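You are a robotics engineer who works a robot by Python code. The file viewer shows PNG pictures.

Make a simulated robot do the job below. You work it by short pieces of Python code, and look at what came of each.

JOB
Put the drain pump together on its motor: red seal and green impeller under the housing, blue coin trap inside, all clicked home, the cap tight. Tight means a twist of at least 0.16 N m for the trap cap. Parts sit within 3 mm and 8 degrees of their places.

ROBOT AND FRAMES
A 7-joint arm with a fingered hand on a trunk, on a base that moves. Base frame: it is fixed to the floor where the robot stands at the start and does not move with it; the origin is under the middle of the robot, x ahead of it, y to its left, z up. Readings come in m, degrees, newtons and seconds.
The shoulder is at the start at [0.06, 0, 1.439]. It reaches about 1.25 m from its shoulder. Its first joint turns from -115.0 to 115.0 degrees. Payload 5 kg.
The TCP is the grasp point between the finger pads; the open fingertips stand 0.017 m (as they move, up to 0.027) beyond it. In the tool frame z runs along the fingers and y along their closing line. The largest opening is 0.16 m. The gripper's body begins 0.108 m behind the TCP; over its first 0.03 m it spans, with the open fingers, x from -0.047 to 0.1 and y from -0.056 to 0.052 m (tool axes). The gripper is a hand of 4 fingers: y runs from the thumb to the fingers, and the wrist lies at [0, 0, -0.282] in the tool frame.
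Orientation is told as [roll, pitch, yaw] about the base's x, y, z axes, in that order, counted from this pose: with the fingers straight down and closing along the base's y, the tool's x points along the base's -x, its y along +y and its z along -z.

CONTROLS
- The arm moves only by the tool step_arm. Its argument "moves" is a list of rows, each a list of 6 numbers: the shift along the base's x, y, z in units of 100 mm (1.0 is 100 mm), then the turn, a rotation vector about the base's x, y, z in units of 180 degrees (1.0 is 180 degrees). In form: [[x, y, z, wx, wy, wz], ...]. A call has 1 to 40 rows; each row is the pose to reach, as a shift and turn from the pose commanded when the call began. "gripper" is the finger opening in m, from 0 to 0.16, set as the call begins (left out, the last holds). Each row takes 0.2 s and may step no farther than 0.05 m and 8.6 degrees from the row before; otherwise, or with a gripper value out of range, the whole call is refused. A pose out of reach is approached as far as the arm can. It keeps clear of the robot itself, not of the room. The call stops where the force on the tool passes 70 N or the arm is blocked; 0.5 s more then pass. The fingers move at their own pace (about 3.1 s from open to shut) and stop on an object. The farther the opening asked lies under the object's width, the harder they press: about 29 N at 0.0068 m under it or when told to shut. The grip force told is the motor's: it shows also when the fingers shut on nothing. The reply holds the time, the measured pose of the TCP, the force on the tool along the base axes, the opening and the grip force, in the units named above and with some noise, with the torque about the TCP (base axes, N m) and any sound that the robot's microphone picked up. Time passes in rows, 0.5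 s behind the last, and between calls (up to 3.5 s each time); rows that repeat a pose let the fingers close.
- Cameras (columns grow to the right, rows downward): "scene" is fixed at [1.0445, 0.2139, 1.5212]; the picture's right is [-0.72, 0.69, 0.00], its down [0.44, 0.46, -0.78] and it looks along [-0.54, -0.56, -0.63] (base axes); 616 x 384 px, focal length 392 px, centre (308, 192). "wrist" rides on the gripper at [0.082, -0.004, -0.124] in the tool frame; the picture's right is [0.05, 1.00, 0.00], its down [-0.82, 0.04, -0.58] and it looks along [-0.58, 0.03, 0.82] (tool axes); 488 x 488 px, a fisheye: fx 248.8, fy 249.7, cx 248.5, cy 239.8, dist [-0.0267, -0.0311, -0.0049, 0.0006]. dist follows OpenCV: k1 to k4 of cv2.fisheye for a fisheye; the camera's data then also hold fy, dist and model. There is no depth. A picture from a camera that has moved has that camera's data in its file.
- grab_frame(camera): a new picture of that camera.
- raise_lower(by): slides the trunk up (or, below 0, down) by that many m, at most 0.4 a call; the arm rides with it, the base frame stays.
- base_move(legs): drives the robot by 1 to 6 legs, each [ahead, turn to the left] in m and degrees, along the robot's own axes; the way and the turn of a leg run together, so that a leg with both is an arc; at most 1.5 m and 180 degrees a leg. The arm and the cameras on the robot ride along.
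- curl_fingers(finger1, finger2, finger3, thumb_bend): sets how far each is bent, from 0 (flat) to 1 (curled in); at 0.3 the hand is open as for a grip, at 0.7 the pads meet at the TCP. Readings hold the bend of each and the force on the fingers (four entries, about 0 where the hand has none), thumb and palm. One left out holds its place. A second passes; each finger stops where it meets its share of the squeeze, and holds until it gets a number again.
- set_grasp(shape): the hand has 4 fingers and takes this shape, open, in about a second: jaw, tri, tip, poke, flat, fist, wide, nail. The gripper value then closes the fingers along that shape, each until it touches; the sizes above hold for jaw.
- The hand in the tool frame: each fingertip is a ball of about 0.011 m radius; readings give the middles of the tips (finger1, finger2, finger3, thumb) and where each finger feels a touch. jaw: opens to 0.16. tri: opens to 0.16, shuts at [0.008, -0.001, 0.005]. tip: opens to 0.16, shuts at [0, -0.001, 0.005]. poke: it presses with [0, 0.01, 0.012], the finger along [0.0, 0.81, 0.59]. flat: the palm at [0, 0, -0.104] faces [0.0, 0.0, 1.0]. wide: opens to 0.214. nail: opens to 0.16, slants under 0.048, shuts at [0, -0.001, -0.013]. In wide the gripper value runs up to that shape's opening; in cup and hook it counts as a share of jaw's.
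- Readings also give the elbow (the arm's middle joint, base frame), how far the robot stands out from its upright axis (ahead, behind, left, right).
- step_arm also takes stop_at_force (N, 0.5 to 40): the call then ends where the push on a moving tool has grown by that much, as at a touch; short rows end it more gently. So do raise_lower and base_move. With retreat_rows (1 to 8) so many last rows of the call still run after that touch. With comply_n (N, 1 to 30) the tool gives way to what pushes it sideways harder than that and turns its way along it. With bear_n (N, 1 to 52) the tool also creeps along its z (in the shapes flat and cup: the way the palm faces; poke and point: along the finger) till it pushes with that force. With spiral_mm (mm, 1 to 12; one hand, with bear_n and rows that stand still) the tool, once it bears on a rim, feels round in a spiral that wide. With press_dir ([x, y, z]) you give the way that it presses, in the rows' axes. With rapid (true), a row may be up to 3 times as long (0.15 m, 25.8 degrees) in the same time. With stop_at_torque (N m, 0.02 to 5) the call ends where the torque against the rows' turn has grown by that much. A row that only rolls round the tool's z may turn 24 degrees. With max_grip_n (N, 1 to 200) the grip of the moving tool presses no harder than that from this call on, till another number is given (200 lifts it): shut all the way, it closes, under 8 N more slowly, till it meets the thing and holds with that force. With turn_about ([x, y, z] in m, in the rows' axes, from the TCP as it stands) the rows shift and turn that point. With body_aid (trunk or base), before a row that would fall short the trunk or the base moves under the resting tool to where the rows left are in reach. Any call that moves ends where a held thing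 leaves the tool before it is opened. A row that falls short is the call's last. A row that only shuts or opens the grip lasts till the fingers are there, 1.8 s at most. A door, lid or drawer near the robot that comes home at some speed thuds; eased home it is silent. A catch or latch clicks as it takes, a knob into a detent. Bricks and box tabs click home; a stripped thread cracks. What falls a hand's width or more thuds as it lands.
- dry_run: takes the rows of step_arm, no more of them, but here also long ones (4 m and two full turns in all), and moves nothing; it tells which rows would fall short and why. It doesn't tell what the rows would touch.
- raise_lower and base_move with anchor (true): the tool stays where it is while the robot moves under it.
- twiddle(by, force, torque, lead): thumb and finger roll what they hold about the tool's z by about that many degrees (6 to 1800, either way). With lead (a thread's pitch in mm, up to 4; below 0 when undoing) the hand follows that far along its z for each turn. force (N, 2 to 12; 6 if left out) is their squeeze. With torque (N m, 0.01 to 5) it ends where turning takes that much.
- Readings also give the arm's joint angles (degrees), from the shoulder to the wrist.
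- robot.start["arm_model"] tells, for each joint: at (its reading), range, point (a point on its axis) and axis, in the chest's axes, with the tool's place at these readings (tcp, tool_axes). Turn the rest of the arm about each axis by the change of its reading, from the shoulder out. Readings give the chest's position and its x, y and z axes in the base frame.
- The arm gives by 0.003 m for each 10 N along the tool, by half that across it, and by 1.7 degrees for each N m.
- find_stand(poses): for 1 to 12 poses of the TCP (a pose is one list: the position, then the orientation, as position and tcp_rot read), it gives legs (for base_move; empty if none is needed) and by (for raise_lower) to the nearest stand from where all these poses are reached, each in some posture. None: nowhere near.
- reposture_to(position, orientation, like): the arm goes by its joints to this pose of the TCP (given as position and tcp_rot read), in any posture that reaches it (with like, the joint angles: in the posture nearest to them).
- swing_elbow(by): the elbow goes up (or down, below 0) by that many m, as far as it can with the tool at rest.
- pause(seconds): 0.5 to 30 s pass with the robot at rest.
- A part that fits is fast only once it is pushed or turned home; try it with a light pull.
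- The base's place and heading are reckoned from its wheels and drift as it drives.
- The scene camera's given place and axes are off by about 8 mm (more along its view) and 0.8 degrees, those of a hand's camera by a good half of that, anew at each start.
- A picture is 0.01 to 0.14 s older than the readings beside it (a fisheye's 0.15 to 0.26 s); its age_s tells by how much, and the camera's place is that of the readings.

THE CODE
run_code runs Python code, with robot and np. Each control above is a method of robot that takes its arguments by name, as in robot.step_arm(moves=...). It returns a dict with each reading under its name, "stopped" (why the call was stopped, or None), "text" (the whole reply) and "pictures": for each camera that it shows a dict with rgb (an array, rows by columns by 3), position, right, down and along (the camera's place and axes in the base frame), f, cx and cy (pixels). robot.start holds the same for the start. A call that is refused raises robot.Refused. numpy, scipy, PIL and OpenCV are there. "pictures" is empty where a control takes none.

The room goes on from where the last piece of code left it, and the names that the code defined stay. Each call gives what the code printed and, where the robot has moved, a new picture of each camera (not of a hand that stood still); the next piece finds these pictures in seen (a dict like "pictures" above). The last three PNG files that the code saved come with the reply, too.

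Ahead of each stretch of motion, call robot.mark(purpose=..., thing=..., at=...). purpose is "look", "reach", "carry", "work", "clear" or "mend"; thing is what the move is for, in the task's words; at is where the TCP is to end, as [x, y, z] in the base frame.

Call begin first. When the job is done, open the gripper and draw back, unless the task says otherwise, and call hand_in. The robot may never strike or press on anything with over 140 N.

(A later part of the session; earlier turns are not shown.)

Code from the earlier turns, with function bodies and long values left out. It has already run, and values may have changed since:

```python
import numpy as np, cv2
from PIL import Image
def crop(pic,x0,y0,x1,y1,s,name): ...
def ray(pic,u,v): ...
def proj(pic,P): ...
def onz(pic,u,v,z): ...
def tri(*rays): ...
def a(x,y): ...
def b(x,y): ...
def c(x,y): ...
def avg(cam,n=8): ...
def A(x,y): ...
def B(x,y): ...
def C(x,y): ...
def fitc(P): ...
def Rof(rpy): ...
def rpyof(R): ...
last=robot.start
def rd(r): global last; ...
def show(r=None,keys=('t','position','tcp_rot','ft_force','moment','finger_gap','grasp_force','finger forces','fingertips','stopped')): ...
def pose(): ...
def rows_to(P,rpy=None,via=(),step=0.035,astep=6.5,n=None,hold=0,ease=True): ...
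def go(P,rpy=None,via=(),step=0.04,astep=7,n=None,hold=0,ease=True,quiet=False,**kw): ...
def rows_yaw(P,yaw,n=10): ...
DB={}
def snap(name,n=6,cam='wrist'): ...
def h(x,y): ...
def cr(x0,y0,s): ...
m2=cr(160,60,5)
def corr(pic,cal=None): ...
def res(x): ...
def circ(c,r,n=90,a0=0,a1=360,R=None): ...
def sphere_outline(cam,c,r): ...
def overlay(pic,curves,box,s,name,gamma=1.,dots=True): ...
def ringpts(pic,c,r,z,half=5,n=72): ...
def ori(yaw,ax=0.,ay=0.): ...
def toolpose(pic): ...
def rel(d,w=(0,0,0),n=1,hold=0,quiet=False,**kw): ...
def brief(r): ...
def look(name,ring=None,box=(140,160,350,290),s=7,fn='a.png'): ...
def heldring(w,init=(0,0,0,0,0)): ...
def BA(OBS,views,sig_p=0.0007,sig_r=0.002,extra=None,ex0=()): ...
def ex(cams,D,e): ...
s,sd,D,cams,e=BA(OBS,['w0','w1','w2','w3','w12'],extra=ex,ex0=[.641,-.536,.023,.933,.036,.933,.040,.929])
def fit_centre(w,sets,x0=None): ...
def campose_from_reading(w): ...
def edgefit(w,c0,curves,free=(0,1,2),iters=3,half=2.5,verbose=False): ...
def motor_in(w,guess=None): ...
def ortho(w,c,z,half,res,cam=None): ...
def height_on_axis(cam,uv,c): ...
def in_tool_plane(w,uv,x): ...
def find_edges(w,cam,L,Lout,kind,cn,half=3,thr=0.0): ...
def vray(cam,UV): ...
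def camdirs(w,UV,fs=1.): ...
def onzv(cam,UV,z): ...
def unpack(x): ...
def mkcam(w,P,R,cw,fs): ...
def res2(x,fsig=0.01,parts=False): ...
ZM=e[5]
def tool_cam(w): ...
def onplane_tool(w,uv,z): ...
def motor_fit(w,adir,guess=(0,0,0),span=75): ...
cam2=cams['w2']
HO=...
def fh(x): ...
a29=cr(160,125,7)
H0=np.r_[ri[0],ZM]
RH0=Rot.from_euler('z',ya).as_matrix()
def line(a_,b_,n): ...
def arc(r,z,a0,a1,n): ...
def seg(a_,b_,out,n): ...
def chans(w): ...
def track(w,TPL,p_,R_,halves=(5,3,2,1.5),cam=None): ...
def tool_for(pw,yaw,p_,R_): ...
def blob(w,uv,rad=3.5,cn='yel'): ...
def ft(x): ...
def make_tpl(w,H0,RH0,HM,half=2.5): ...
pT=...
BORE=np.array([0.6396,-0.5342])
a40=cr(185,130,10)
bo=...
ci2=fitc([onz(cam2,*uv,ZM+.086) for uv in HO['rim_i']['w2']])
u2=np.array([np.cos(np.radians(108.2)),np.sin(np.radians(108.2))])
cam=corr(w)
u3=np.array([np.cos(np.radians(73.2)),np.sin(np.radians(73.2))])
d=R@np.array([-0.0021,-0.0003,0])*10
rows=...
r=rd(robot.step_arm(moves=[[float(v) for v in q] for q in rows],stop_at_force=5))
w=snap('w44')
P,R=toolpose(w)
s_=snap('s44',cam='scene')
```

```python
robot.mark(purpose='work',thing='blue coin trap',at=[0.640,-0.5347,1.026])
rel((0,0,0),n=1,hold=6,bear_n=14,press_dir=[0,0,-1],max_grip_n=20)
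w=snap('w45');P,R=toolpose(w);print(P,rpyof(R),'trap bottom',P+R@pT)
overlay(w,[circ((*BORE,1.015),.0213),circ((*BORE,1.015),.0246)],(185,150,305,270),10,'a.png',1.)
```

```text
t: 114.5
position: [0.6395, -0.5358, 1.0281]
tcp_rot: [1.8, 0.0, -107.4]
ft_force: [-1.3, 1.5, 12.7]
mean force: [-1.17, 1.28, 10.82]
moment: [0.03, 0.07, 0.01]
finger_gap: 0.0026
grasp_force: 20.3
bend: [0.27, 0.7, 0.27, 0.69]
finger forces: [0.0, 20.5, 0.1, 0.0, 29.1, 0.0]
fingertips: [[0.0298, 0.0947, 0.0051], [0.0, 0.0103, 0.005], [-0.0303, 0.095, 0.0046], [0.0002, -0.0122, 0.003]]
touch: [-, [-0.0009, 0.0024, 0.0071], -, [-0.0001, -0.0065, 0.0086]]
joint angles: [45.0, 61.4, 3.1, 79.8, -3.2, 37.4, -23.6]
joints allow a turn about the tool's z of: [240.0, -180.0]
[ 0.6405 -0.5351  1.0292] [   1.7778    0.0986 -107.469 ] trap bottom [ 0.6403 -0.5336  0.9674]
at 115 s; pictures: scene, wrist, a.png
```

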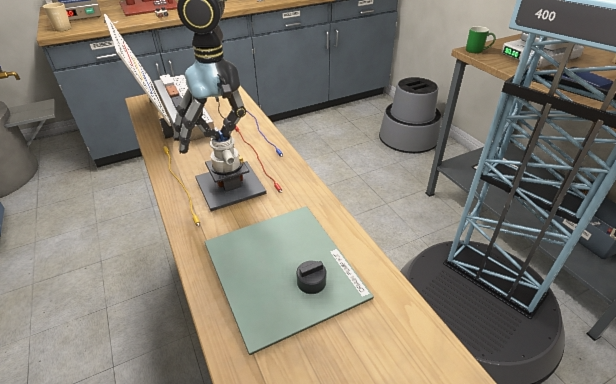

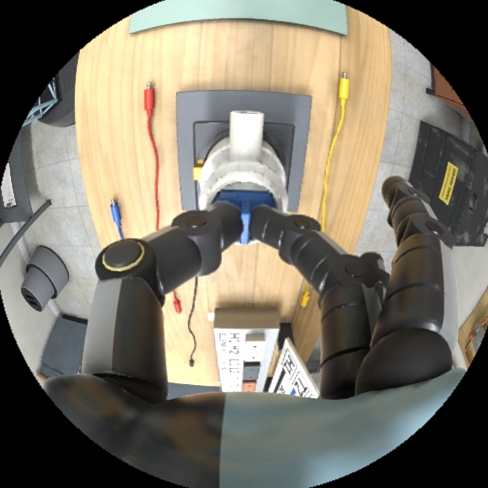

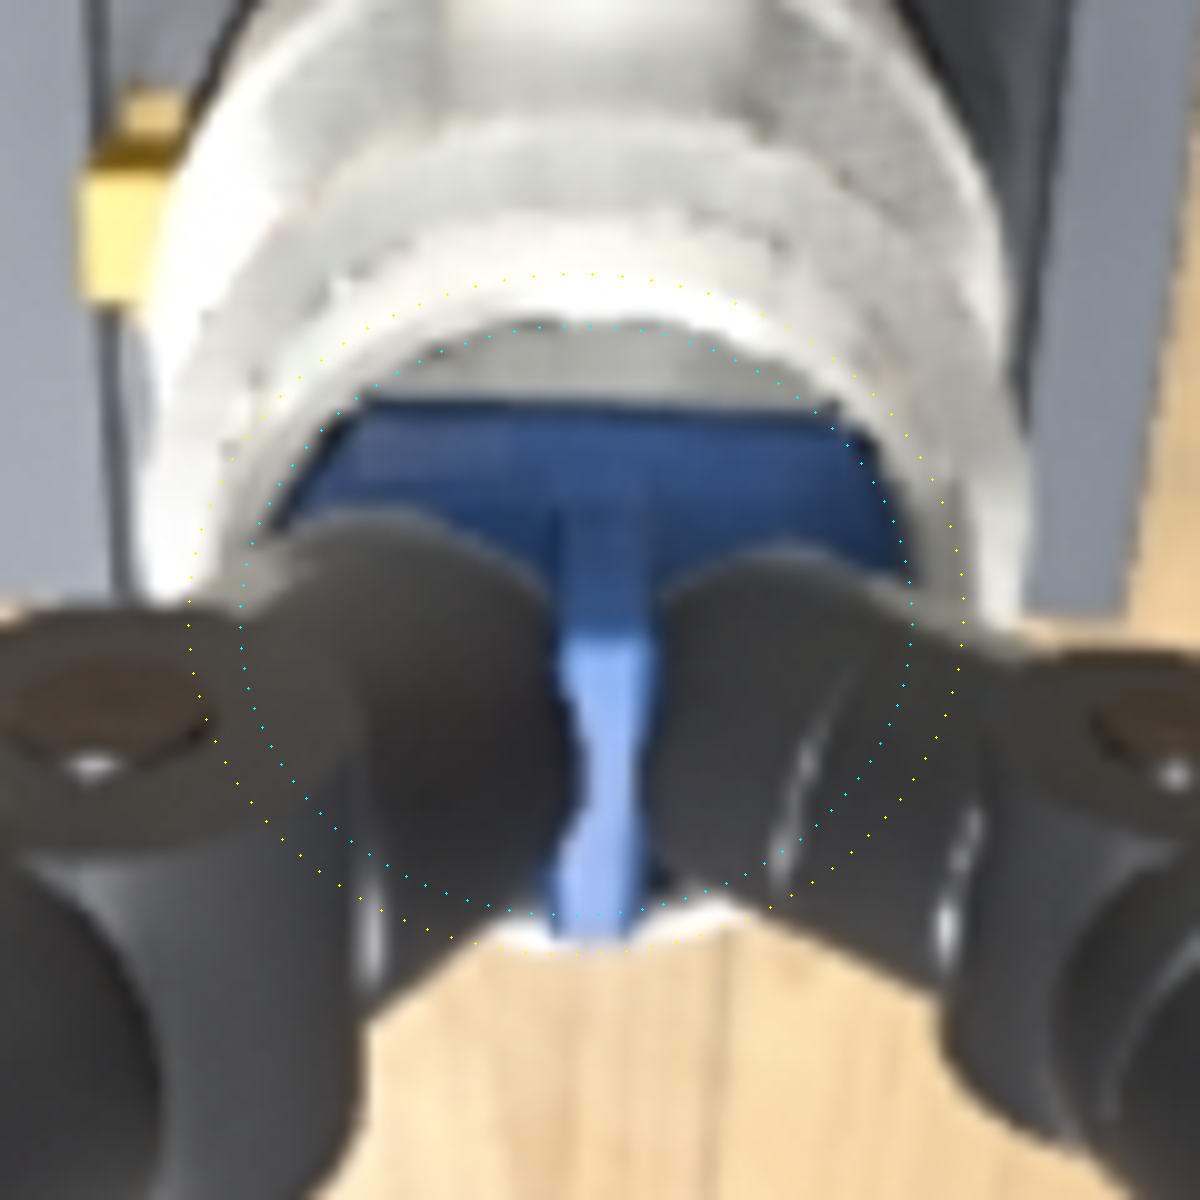

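```python
rel((0,0,0),n=1,hold=6,bear_n=28,press_dir=[0,0,-1],max_grip_n=29)
w=snap('w46');P,R=toolpose(w);print(P,rpyof(R),'trap bottom',P+R@pT)
overlay(w,[circ((*BORE,1.015),.0213),circ((*BORE,1.015),.0246)],(185,150,305,270),10,'a.png',1.)
s_=snap('s46',cam='scene');crop(s_,190,105,270,185,12,'b.png')
```

```text
t: 116.1
position: [0.6382, -0.5357, 1.0282]
tcp_rot: [1.8, 0.0, -107.4]
ft_force: [-3.4, 3.5, 27.5]
mean force: [-3.31, 3.57, 25.32]
moment: [0.11, 0.21, -0.03]
finger_gap: 0.0029
grasp_force: 28.3
bend: [0.27, 0.7, 0.27, 0.69]
finger forces: [0.0, 30.6, 0.1, 0.0, 50.4, 0.0]
fingertips: [[0.0298, 0.0947, 0.0051], [0.0005, 0.0107, 0.0061], [-0.0303, 0.095, 0.0046], [-0.0002, -0.0113, 0.0033]]
touch: [-, [0.0002, 0.0039, 0.0051], -, [-0.0001, -0.0072, 0.0087]]
joint angles: [45.0, 61.6, 3.1, 79.5, -3.2, 37.5, -23.6]
joints allow a turn about the tool's z of: [240.0, -180.0]
[ 0.6403 -0.5357  1.0281] [   1.8149    0.0645 -107.4524] trap bottom [ 0.6401 -0.5343  0.9663]
at 116 s; pictures: scene, wrist, a.png, b.png
```

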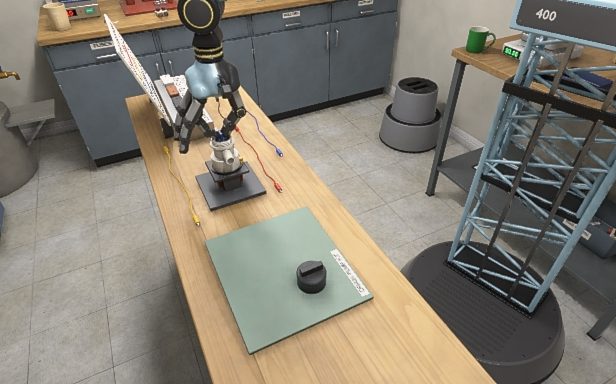

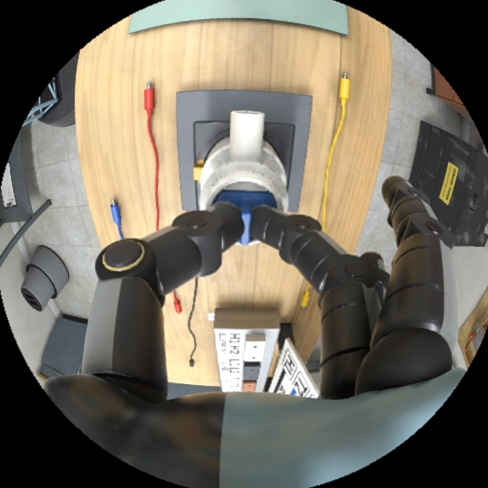

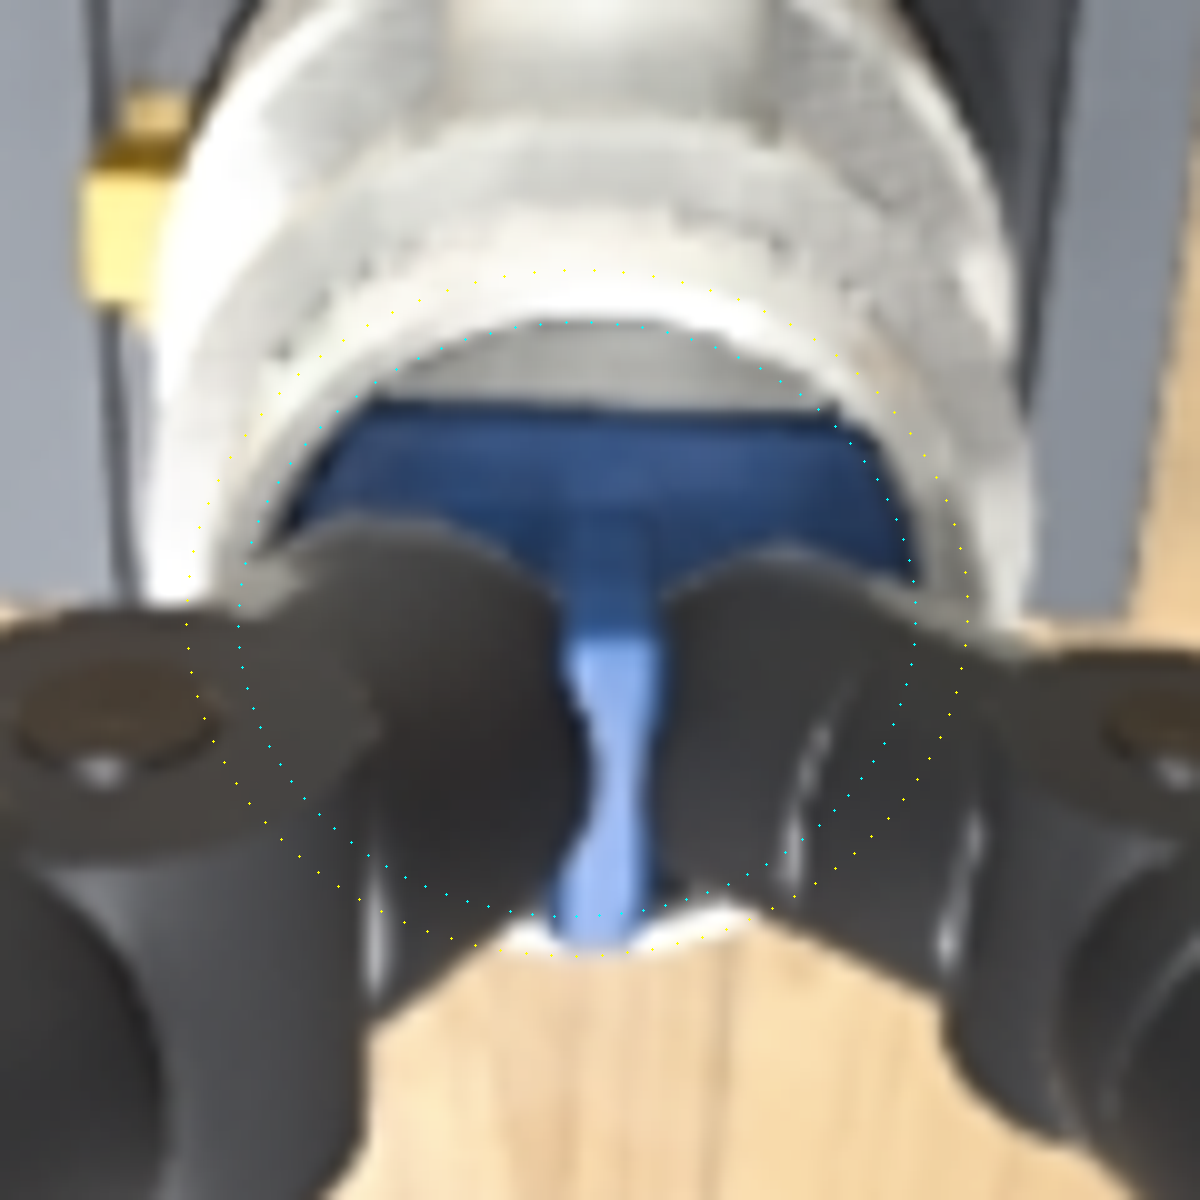

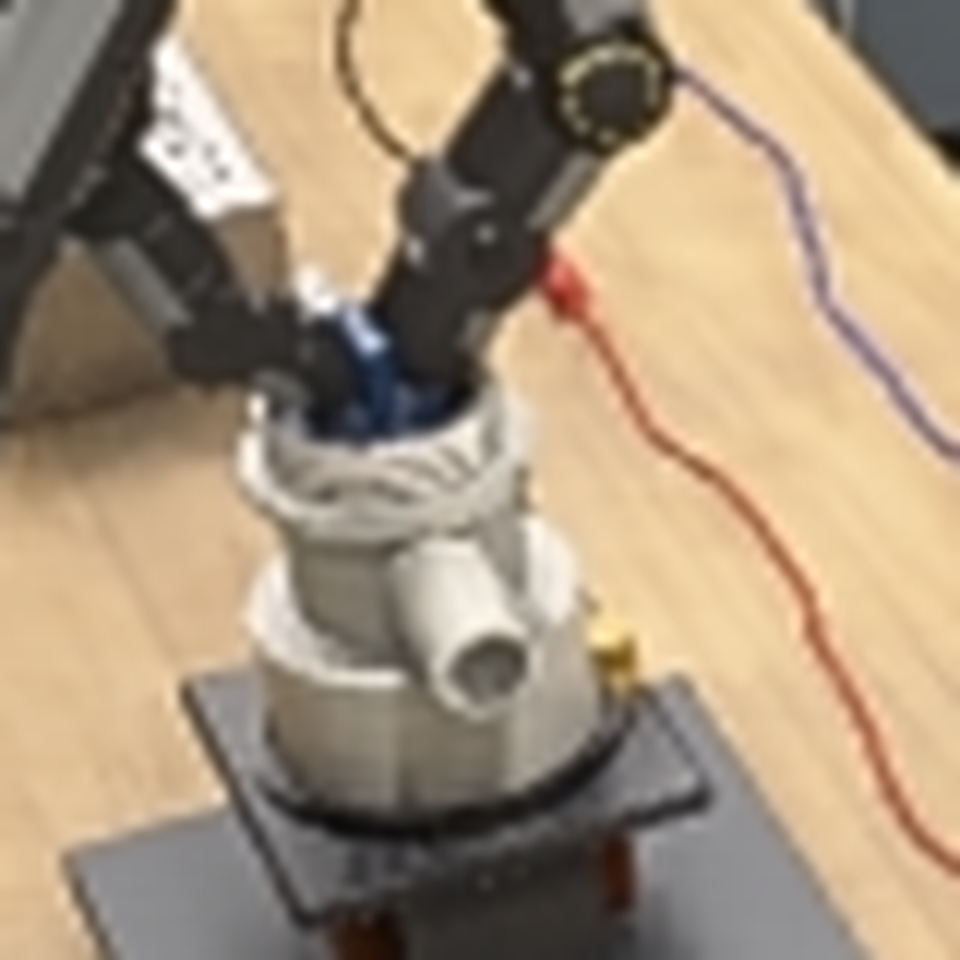

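```python
w=DB['w29'];cam=corr(w);o,d_=ray(cam,*cr(200,180,13)(590,465));ts=np.linspace(.1,.3,4001);Q=o+ts[:,None]*d_;rr=np.hypot(*(Q[:,:2]-H0[:2]).T);i=np.argmin(rr);j=i+np.argmin(np.abs(rr[i:]-0.0213));print('floor height',Q[j,2]-ZM)
rel((0,0,0.0165),n=5,hold=2,max_grip_n=20)
w=snap('w47');P,R=toolpose(w);print(P,rpyof(R),'trap bottom',P+R@pT)
overlay(w,[circ((*BORE,1.015),.0213),circ((*BORE,1.015),.0246)],(185,150,305,270),10,'a.png',1.)
```

```text
floor height 0.03877837224965808
t: 117.6
position: [0.6386, -0.5359, 1.032]
tcp_rot: [1.9, 0.1, -107.3]
ft_force: [0.1, -0.6, 0.4]
mean force: [-0.03, 0.13, 0.02]
moment: [-0.01, -0.02, 0.01]
finger_gap: 0.0023
grasp_force: 20.1
bend: [0.27, 0.7, 0.27, 0.69]
finger forces: [0.1, 19.2, 0.0, 0.1, 21.5, 0.0]
fingertips: [[0.0298, 0.0947, 0.0051], [0.0002, 0.0107, 0.0058], [-0.0303, 0.095, 0.0046], [0.0008, -0.0115, 0.0032]]
touch: [-, [-0.0002, 0.003, 0.0057], -, [-0.0001, -0.0041, 0.0049]]
joint angles: [45.1, 61.0, 3.2, 80.0, -3.1, 37.4, -23.7]
joints allow a turn about the tool's z of: [240.0, -180.0]
[ 0.6409 -0.5351  1.0304] [   1.9262    0.2731 -107.4756] trap bottom [ 0.641  -0.5335  0.9686]
at 118 s; pictures: scene, wrist, a.png
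```

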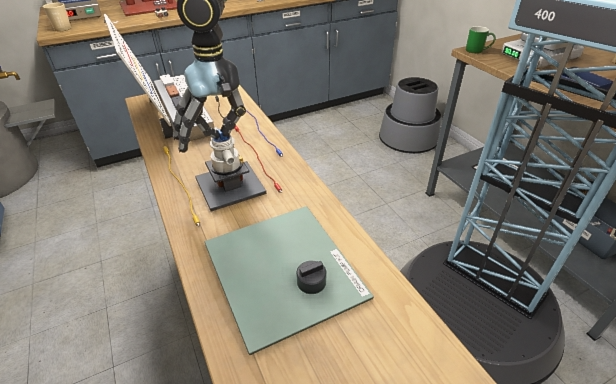

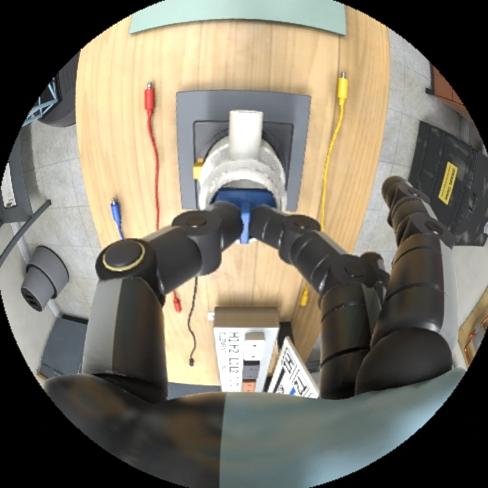

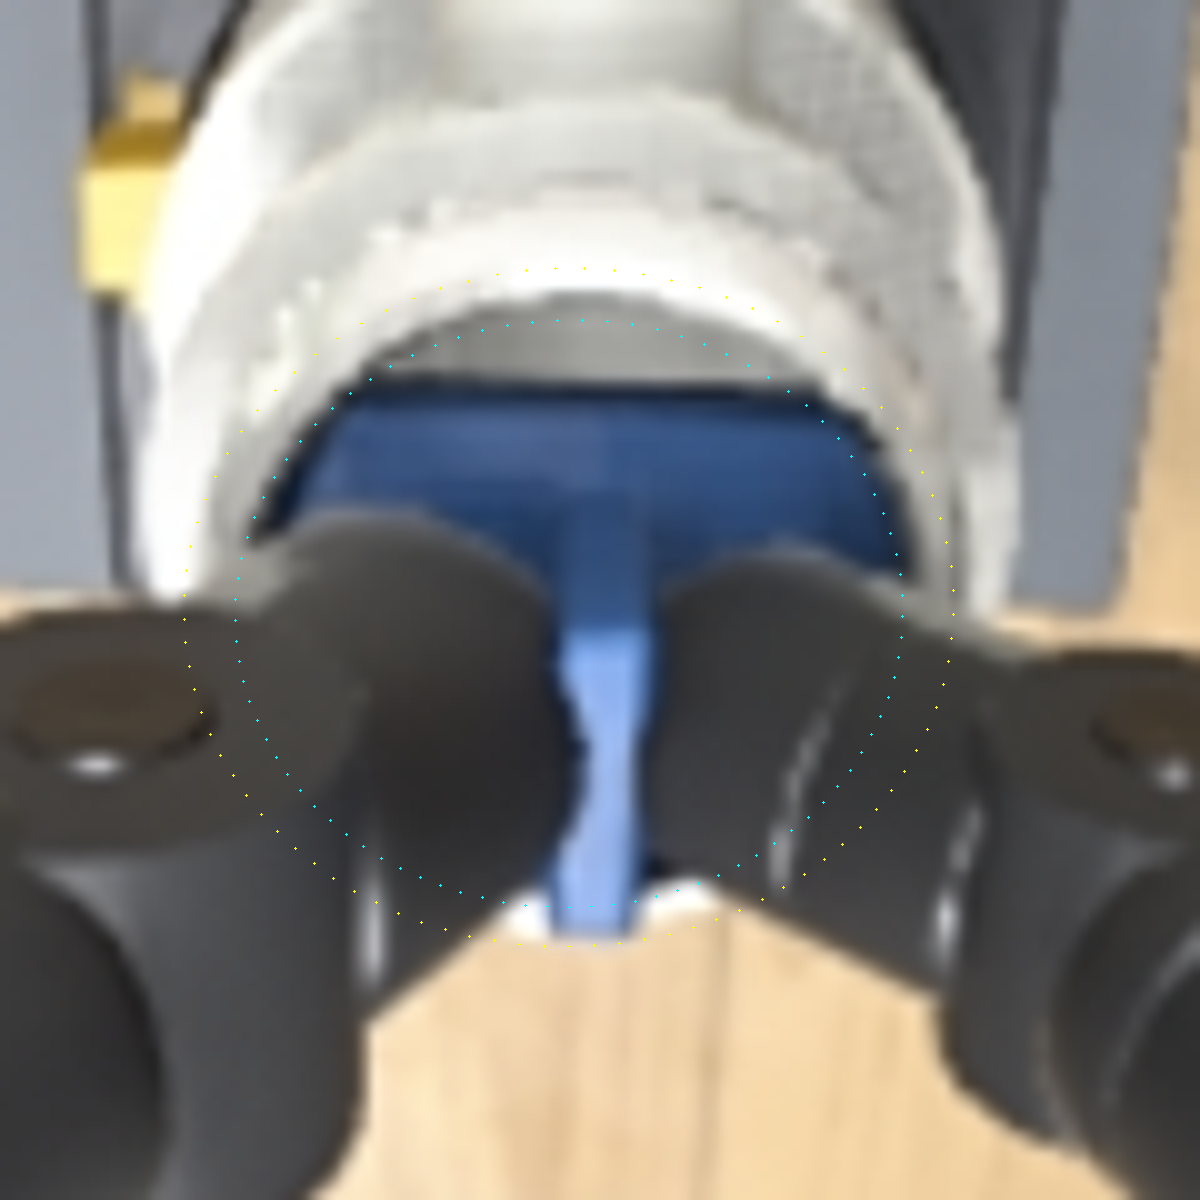

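```python
robot.mark(purpose='work',thing='blue coin trap',at=[0.640,-0.5350,1.028])
d=R@np.array([0.0004,0,0])*10
rows=[[d[0],d[1],z,0,0,0] for z in(0.06,0.14,0.2,0.2,0.14,0.07,0.02,-0.02,-0.05,-0.08)]
r=rd(robot.step_arm(moves=[[float(v) for v in q] for q in rows]));brief(r)
rel((0,0,0),n=1,hold=5,bear_n=22,press_dir=[0,0,-1])
```

```text
t: 119.8
position: [0.6394, -0.5359, 1.0276]
tcp_rot: [1.9, 0.0, -107.3]
ft_force: [-2.5, 2.0, 11.6]
moment: [0.06, 0.1, -0.03]
finger_gap: 0.0021
grasp_force: 20.2
bend: [0.27, 0.7, 0.27, 0.69]
finger forces: [0.0, 20.2, 0.0, 0.0, 30.9, 0.0]
fingertips: [[0.0298, 0.0947, 0.0051], [-0.0002, 0.011, 0.0064], [-0.0303, 0.095, 0.0046], [0.0008, -0.0115, 0.0032]]
touch: [-, [0.0002, 0.0024, 0.006], -, [-0.0004, -0.0061, 0.008]]
joint angles: [45.0, 61.3, 3.1, 79.8, -3.1, 37.2, -23.7]
joints allow a turn about the tool's z of: [240.0, -180.0]
t: 121.2
position: [0.6392, -0.5359, 1.0273]
tcp_rot: [1.8, 0.0, -107.4]
ft_force: [-3.3, 3.7, 21.9]
mean force: [-2.57, 2.91, 19.76]
moment: [0.09, 0.19, -0.03]
finger_gap: 0.0023
grasp_force: 20.2
bend: [0.27, 0.7, 0.27, 0.69]
finger forces: [0.0, 22.2, 0.0, 0.0, 38.4, 0.0]
fingertips: [[0.0298, 0.0947, 0.0051], [-0.0002, 0.011, 0.0064], [-0.0303, 0.095, 0.0046], [0.0008, -0.0115, 0.0032]]
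touch: [-, [-0.0004, 0.0038, 0.0055], -, [0.0, -0.0064, 0.0102]]
joint angles: [44.9, 61.5, 3.0, 79.5, -3.1, 37.5, -23.6]
joints allow a turn about the tool's z of: [240.0, -180.0]
at 121 s; pictures: scene, wrist
```

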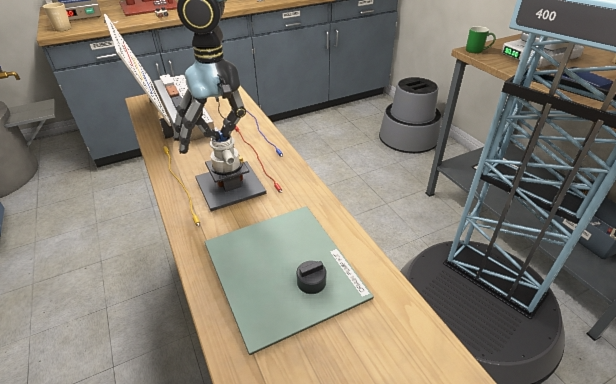

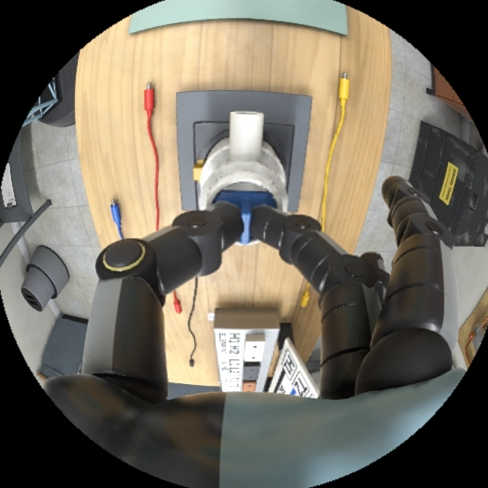

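```python
w=DB['w37'];cam=corr(w)
CT=edgefit(w,(0.7035,-0.152,0.0),[(0.030,ZM+.030,0,356,'+','g')],free=(0,1),half=5);print(CT)
CT2=edgefit(DB['w38'],(0.7035,-0.152,0.0),[(0.030,ZM+.030,0,356,'+','g')],free=(0,1),half=5);print(CT2)
CAPC=(CT[0][:2]+CT2[0][:2])/2
overlay(DB['w21'],[circ((*CAPC,ZM+.030),.03),circ((*CAPC,ZM),.03)],(85,110,200,220),9,'c.png',0.7)
robot.mark(purpose='clear',thing='blue coin trap',at=[0.642,-0.52,1.075])
rows=[[0,0,0.05,0,0,0],[0,0,0.10,0,0,0],[0,0,0.13,0,0,0],[0,0,0.17,0,0,0]]
r=rd(robot.step_arm(moves=[[0,0,0.055,0,0,0],[0,0,0.105,0,0,0]]));brief(r)
rows=[[0,0,0.01,0,0,0],[0,0,0.04,0,0,0],[0,0,0.12,0,0,0],[0,0,0.24,0,0,2/180],[0.01,0.04,0.37,0,0,6/180],[0.03,0.13,0.47,0,0,11/180]]
r=rd(robot.step_arm(moves=rows,gripper=0.011,max_grip_n=200));brief(r)
robot.mark(purpose='reach',thing='trap cap',at=[float(CAPC[0]),float(CAPC[1]),0.8935])
r=rd(robot.set_grasp(shape='jaw'))
w=snap('w48');overlay(w,[],(160,110,310,260),8,'a.png',1.)
s_=snap('s48',cam='scene');crop(s_,190,110,270,190,12,'b.png')
```

```text
(array([ 0.7042, -0.1534,  0.    ]), np.float64(0.4992739030599667), 89)
(array([ 0.7042, -0.1546,  0.    ]), np.float64(0.5662831404438226), 88)
t: 122.0
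position: [0.6394, -0.536, 1.0279]
tcp_rot: [1.9, 0.1, -107.3]
ft_force: [-0.5, 0.1, -0.6]
moment: [0.0, 0.0, -0.02]
finger_gap: 0.0018
grasp_force: 19.9
bend: [0.27, 0.7, 0.27, 0.69]
finger forces: [0.1, 19.6, 0.1, 0.1, 21.8, 0.0]
fingertips: [[0.0298, 0.0947, 0.0051], [-0.0002, 0.011, 0.0064], [-0.0303, 0.095, 0.0046], [0.0008, -0.0115, 0.0032]]
touch: [-, [0.0004, 0.0021, 0.0055], -, [-0.0004, -0.0043, 0.0052]]
joint angles: [45.0, 61.2, 3.1, 80.0, -3.0, 37.3, -23.7]
joints allow a turn about the tool's z of: [240.0, -180.0]
t: 124.5
position: [0.6421, -0.5223, 1.0748]
tcp_rot: [2.2, -0.1, -96.7]
ft_force: [0.1, 0.4, 0.9]
moment: [0.02, -0.02, 0.01]
finger_gap: 0.0109
grasp_force: 0.2
bend: [0.01, 0.67, 0.02, 0.67]
finger forces: [0.0, 0.0, 0.0, 0.0, 0.0, 0.0]
fingertips: [[0.0296, 0.125, -0.0153], [0.0005, 0.0161, 0.0063], [-0.03, 0.1244, -0.0131], [-0.0002, -0.018, 0.0039]]
joint angles: [46.0, 56.7, 5.8, 82.8, -5.9, 39.0, -31.6]
joints allow a turn about the tool's z of: [250.0, -170.0]
at 125 s; pictures: scene, wrist, c.png, a.png, b.png
```

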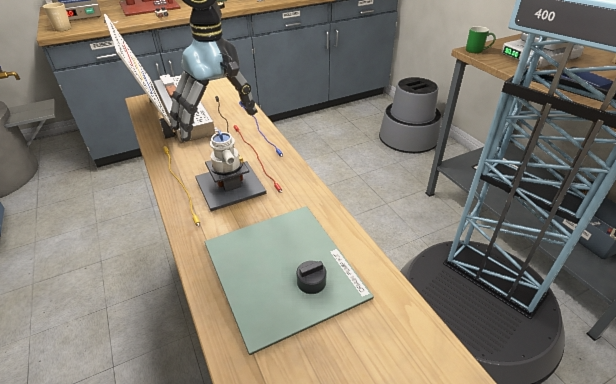

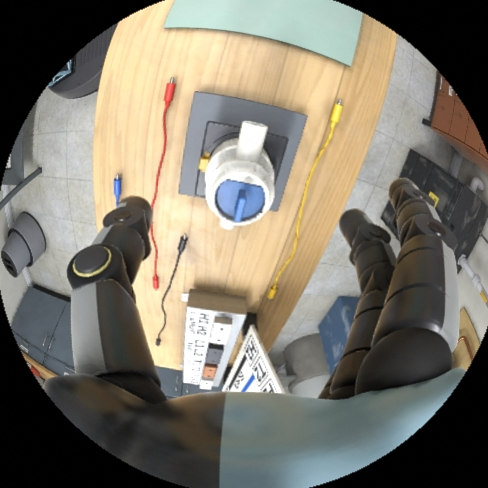

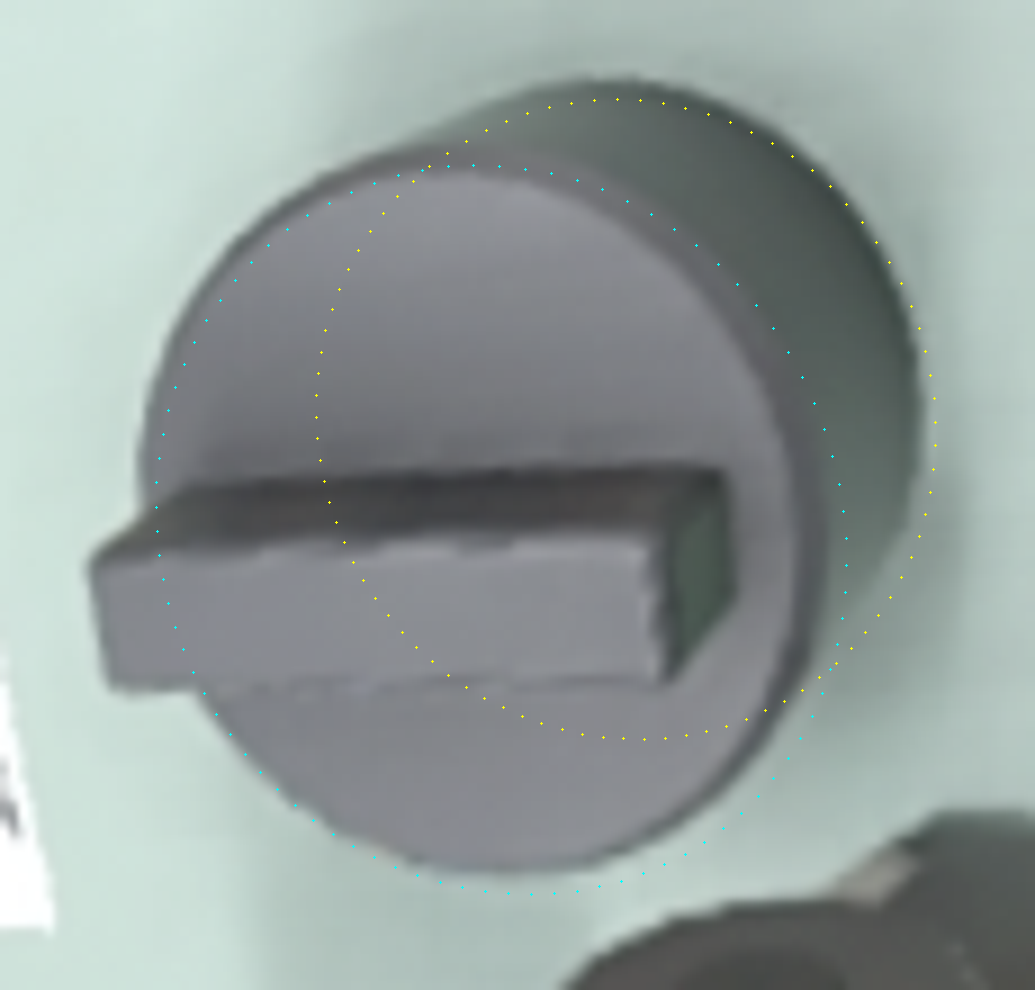

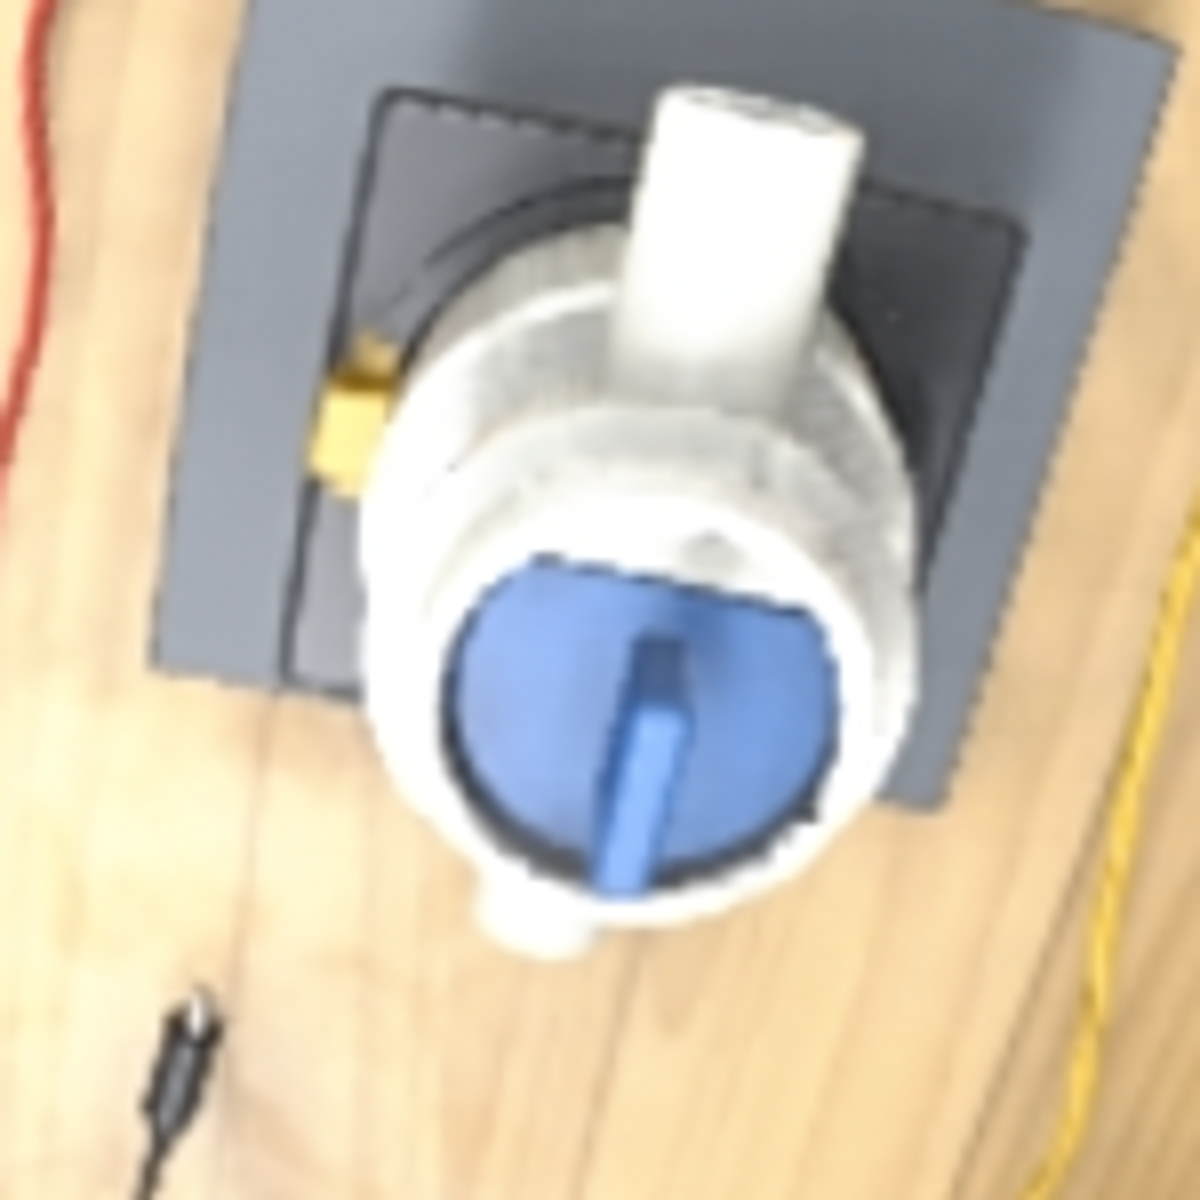

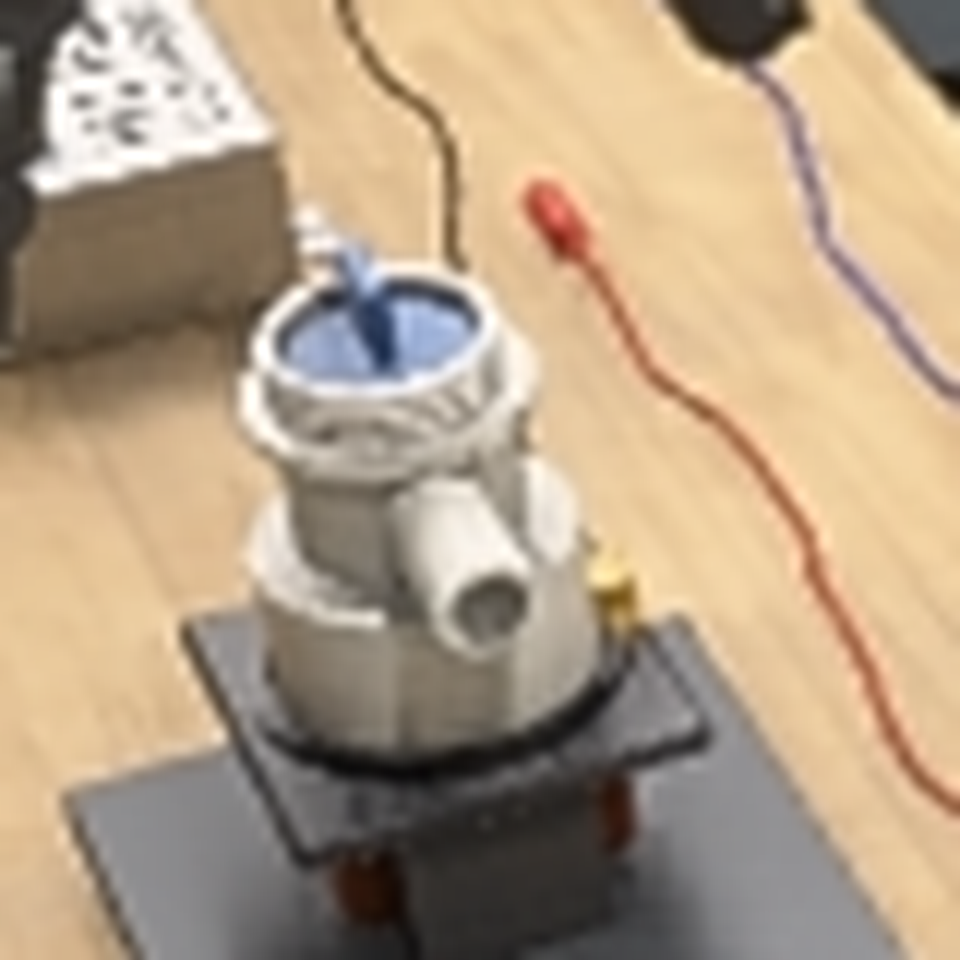

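```python
import inspect
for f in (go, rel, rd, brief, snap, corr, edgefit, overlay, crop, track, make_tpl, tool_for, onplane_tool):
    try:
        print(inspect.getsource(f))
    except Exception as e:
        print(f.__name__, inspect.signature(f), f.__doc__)
s=snap('s_precap','scene'); w=snap('w_precap','wrist')
from PIL import Image
Image.fromarray(np.clip(s['rgb'],0,255).astype(np.uint8)).resize((1232,768),Image.LANCZOS).save('s.png')
Image.fromarray(np.clip(w['rgb'],0,255).astype(np.uint8)).resize((976,976),Image.LANCZOS).save('w.png')
print(last['text'])
```

```text
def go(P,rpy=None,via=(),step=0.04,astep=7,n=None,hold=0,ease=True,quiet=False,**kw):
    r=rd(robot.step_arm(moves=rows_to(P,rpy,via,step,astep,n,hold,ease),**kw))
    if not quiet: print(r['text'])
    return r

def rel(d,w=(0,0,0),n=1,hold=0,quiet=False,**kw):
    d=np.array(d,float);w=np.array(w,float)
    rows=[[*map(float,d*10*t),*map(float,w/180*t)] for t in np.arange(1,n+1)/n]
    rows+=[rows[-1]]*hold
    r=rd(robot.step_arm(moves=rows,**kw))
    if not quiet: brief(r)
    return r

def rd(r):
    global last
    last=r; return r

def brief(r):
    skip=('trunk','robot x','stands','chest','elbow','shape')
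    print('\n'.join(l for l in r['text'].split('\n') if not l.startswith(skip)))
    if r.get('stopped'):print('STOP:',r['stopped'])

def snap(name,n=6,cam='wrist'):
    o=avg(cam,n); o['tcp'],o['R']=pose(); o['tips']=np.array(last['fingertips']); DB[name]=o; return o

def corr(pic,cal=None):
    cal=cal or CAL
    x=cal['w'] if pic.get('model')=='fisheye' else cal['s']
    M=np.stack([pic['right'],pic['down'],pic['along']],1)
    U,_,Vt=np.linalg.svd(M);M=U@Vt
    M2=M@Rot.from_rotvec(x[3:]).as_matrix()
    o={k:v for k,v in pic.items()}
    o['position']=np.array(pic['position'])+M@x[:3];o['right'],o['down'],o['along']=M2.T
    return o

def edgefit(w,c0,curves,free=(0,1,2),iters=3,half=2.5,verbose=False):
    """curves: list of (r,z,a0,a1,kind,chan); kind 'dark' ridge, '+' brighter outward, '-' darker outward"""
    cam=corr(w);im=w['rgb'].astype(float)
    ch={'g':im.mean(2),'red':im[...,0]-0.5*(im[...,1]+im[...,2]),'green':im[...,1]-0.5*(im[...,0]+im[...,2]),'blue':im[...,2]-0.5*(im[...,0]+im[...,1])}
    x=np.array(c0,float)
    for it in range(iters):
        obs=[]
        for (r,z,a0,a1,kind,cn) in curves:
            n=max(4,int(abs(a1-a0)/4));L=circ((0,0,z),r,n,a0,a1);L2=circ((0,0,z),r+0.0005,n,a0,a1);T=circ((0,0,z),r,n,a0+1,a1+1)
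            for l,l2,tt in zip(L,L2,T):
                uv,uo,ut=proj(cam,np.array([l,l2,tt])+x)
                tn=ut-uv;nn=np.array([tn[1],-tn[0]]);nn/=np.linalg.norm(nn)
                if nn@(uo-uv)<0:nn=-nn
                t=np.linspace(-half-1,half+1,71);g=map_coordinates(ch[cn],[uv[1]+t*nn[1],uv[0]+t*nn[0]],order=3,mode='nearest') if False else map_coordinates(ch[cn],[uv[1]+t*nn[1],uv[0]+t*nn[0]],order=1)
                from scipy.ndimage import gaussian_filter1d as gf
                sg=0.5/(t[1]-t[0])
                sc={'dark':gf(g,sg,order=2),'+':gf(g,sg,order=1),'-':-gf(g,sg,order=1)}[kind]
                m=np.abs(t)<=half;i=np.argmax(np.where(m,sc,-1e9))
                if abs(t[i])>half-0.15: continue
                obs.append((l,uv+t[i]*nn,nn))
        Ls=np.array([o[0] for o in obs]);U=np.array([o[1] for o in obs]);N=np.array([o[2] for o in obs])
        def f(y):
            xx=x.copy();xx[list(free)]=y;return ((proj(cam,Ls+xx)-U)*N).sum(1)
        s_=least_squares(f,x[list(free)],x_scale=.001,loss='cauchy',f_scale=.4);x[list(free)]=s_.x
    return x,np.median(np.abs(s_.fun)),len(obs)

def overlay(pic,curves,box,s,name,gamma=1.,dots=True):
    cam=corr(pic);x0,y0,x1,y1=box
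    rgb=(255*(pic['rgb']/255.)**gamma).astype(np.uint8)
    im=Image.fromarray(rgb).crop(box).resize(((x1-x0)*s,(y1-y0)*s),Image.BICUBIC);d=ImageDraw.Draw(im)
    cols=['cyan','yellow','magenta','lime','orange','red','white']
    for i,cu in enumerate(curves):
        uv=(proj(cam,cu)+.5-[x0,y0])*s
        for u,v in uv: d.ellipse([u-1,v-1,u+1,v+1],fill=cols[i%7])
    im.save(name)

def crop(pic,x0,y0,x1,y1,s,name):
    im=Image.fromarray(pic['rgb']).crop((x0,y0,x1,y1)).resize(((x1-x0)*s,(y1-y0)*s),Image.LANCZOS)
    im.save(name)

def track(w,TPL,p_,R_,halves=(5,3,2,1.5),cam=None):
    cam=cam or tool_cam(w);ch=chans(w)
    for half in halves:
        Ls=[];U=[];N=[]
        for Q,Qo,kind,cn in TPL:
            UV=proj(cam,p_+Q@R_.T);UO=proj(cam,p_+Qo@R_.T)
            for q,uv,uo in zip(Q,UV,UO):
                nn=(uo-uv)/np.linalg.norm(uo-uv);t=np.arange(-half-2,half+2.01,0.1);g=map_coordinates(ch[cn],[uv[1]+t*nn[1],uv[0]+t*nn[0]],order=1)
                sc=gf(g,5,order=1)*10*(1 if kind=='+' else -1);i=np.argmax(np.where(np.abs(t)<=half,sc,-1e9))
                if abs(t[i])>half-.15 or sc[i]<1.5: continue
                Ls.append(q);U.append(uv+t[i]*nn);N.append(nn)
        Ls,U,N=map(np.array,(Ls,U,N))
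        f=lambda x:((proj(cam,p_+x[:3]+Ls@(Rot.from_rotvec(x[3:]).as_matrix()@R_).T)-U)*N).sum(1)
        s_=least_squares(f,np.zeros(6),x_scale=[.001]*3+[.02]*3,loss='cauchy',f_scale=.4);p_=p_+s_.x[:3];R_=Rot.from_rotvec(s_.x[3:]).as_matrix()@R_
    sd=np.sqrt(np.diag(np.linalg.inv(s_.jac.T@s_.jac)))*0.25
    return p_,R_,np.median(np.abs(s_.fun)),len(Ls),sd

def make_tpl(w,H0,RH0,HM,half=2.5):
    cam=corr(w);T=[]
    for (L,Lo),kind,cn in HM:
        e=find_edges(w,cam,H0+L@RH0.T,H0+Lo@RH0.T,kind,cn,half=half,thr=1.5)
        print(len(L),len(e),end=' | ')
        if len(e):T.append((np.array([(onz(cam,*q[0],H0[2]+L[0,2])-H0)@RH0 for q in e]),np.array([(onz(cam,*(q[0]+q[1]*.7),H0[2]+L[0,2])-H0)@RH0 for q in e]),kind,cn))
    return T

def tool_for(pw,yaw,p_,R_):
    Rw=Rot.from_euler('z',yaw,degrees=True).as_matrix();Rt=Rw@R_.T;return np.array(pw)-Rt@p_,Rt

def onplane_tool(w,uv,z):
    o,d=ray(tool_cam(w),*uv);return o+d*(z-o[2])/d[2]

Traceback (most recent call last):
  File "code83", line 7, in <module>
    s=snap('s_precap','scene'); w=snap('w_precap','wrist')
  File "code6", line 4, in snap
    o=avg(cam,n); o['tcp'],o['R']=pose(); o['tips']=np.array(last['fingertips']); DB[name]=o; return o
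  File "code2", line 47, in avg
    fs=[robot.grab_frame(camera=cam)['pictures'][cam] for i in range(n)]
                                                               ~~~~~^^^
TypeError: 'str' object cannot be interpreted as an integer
at 125 s; pictures: none, as the robot has not moved
```

```python
s=snap('s_precap',cam='scene'); w=snap('w_precap',cam='wrist')
Image.fromarray(np.clip(s['rgb'],0,255).astype(np.uint8)).resize((1232,768),Image.LANCZOS).save('s.png')
Image.fromarray(np.clip(w['rgb'],0,255).astype(np.uint8)).resize((976,976),Image.LANCZOS).save('w.png')
print(last['text'])
print(list(DB.keys()))
```

```text
t: 125.4
position: [0.6422, -0.5225, 1.0746]
tcp_rot: [2.1, 0.0, -96.8]
ft_force: [-0.5, 0.0, 0.0]
moment: [0.01, 0.0, 0.03]
finger_gap: 0.1597
grasp_force: 0.0
shape: jaw
bend: [0.29, 0.31, 0.29, 0.32]
finger forces: [0.1, 0.0, 0.1, 0.0, 0.1, 0.0]
fingertips: [[0.0297, 0.0924, 0.0068], [-0.0002, 0.0881, 0.0073], [-0.0303, 0.0925, 0.0058], [-0.0001, -0.0883, 0.0056]]
joint angles: [46.0, 56.7, 5.8, 82.7, -5.8, 39.2, -31.6]
elbow: [0.3684, -0.3138, 1.6776]
trunk travel left (down, up): [-0.794, 0.196]
robot x, y, heading: [0.0042, 0.0022, 0.1]
stands out: [0.752, 0.31, 0.35, 0.589]
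chest position: [0.0007, 0.0005, 1.4384]
chest axes: [[1.0, 0.0, -0.0001], [0.0, 1.0, 0.0002], [0.0001, -0.0002, 1.0]]
['w0', 'w1', 'w2', 'w3', 's3', 's0', 'w4', 's4', 'w4b', 'w5', 'w6', 'w7', 'w8', 'w9', 's9', 'w10', 'w11', 'w12', 's12', 'w13', 'w14', 'w15', 's15', 'w16', 'w17', 'w18', 'w19', 'w20', 'w21', 'w22', 'w23', 'w24', 's24', 'w25', 's25', 'w26', 's26', 'w27', 'w28', 'w29', 's29', 'w30', 'w31', 's31', 'w32', 's32', 'w33', 's33', 'w34', 's34', 'w35', 'w36', 'w37', 'w38', 'w39', 'w40', 's40', 'w41', 's41', 'w42', 's42', 'w43', 's43', 'w44', 's44', 'w45', 'w46', 's46', 'w47', 'w48', 's48', 's_precap', 'w_precap']
at 125 s; pictures: s.png, w.png
```

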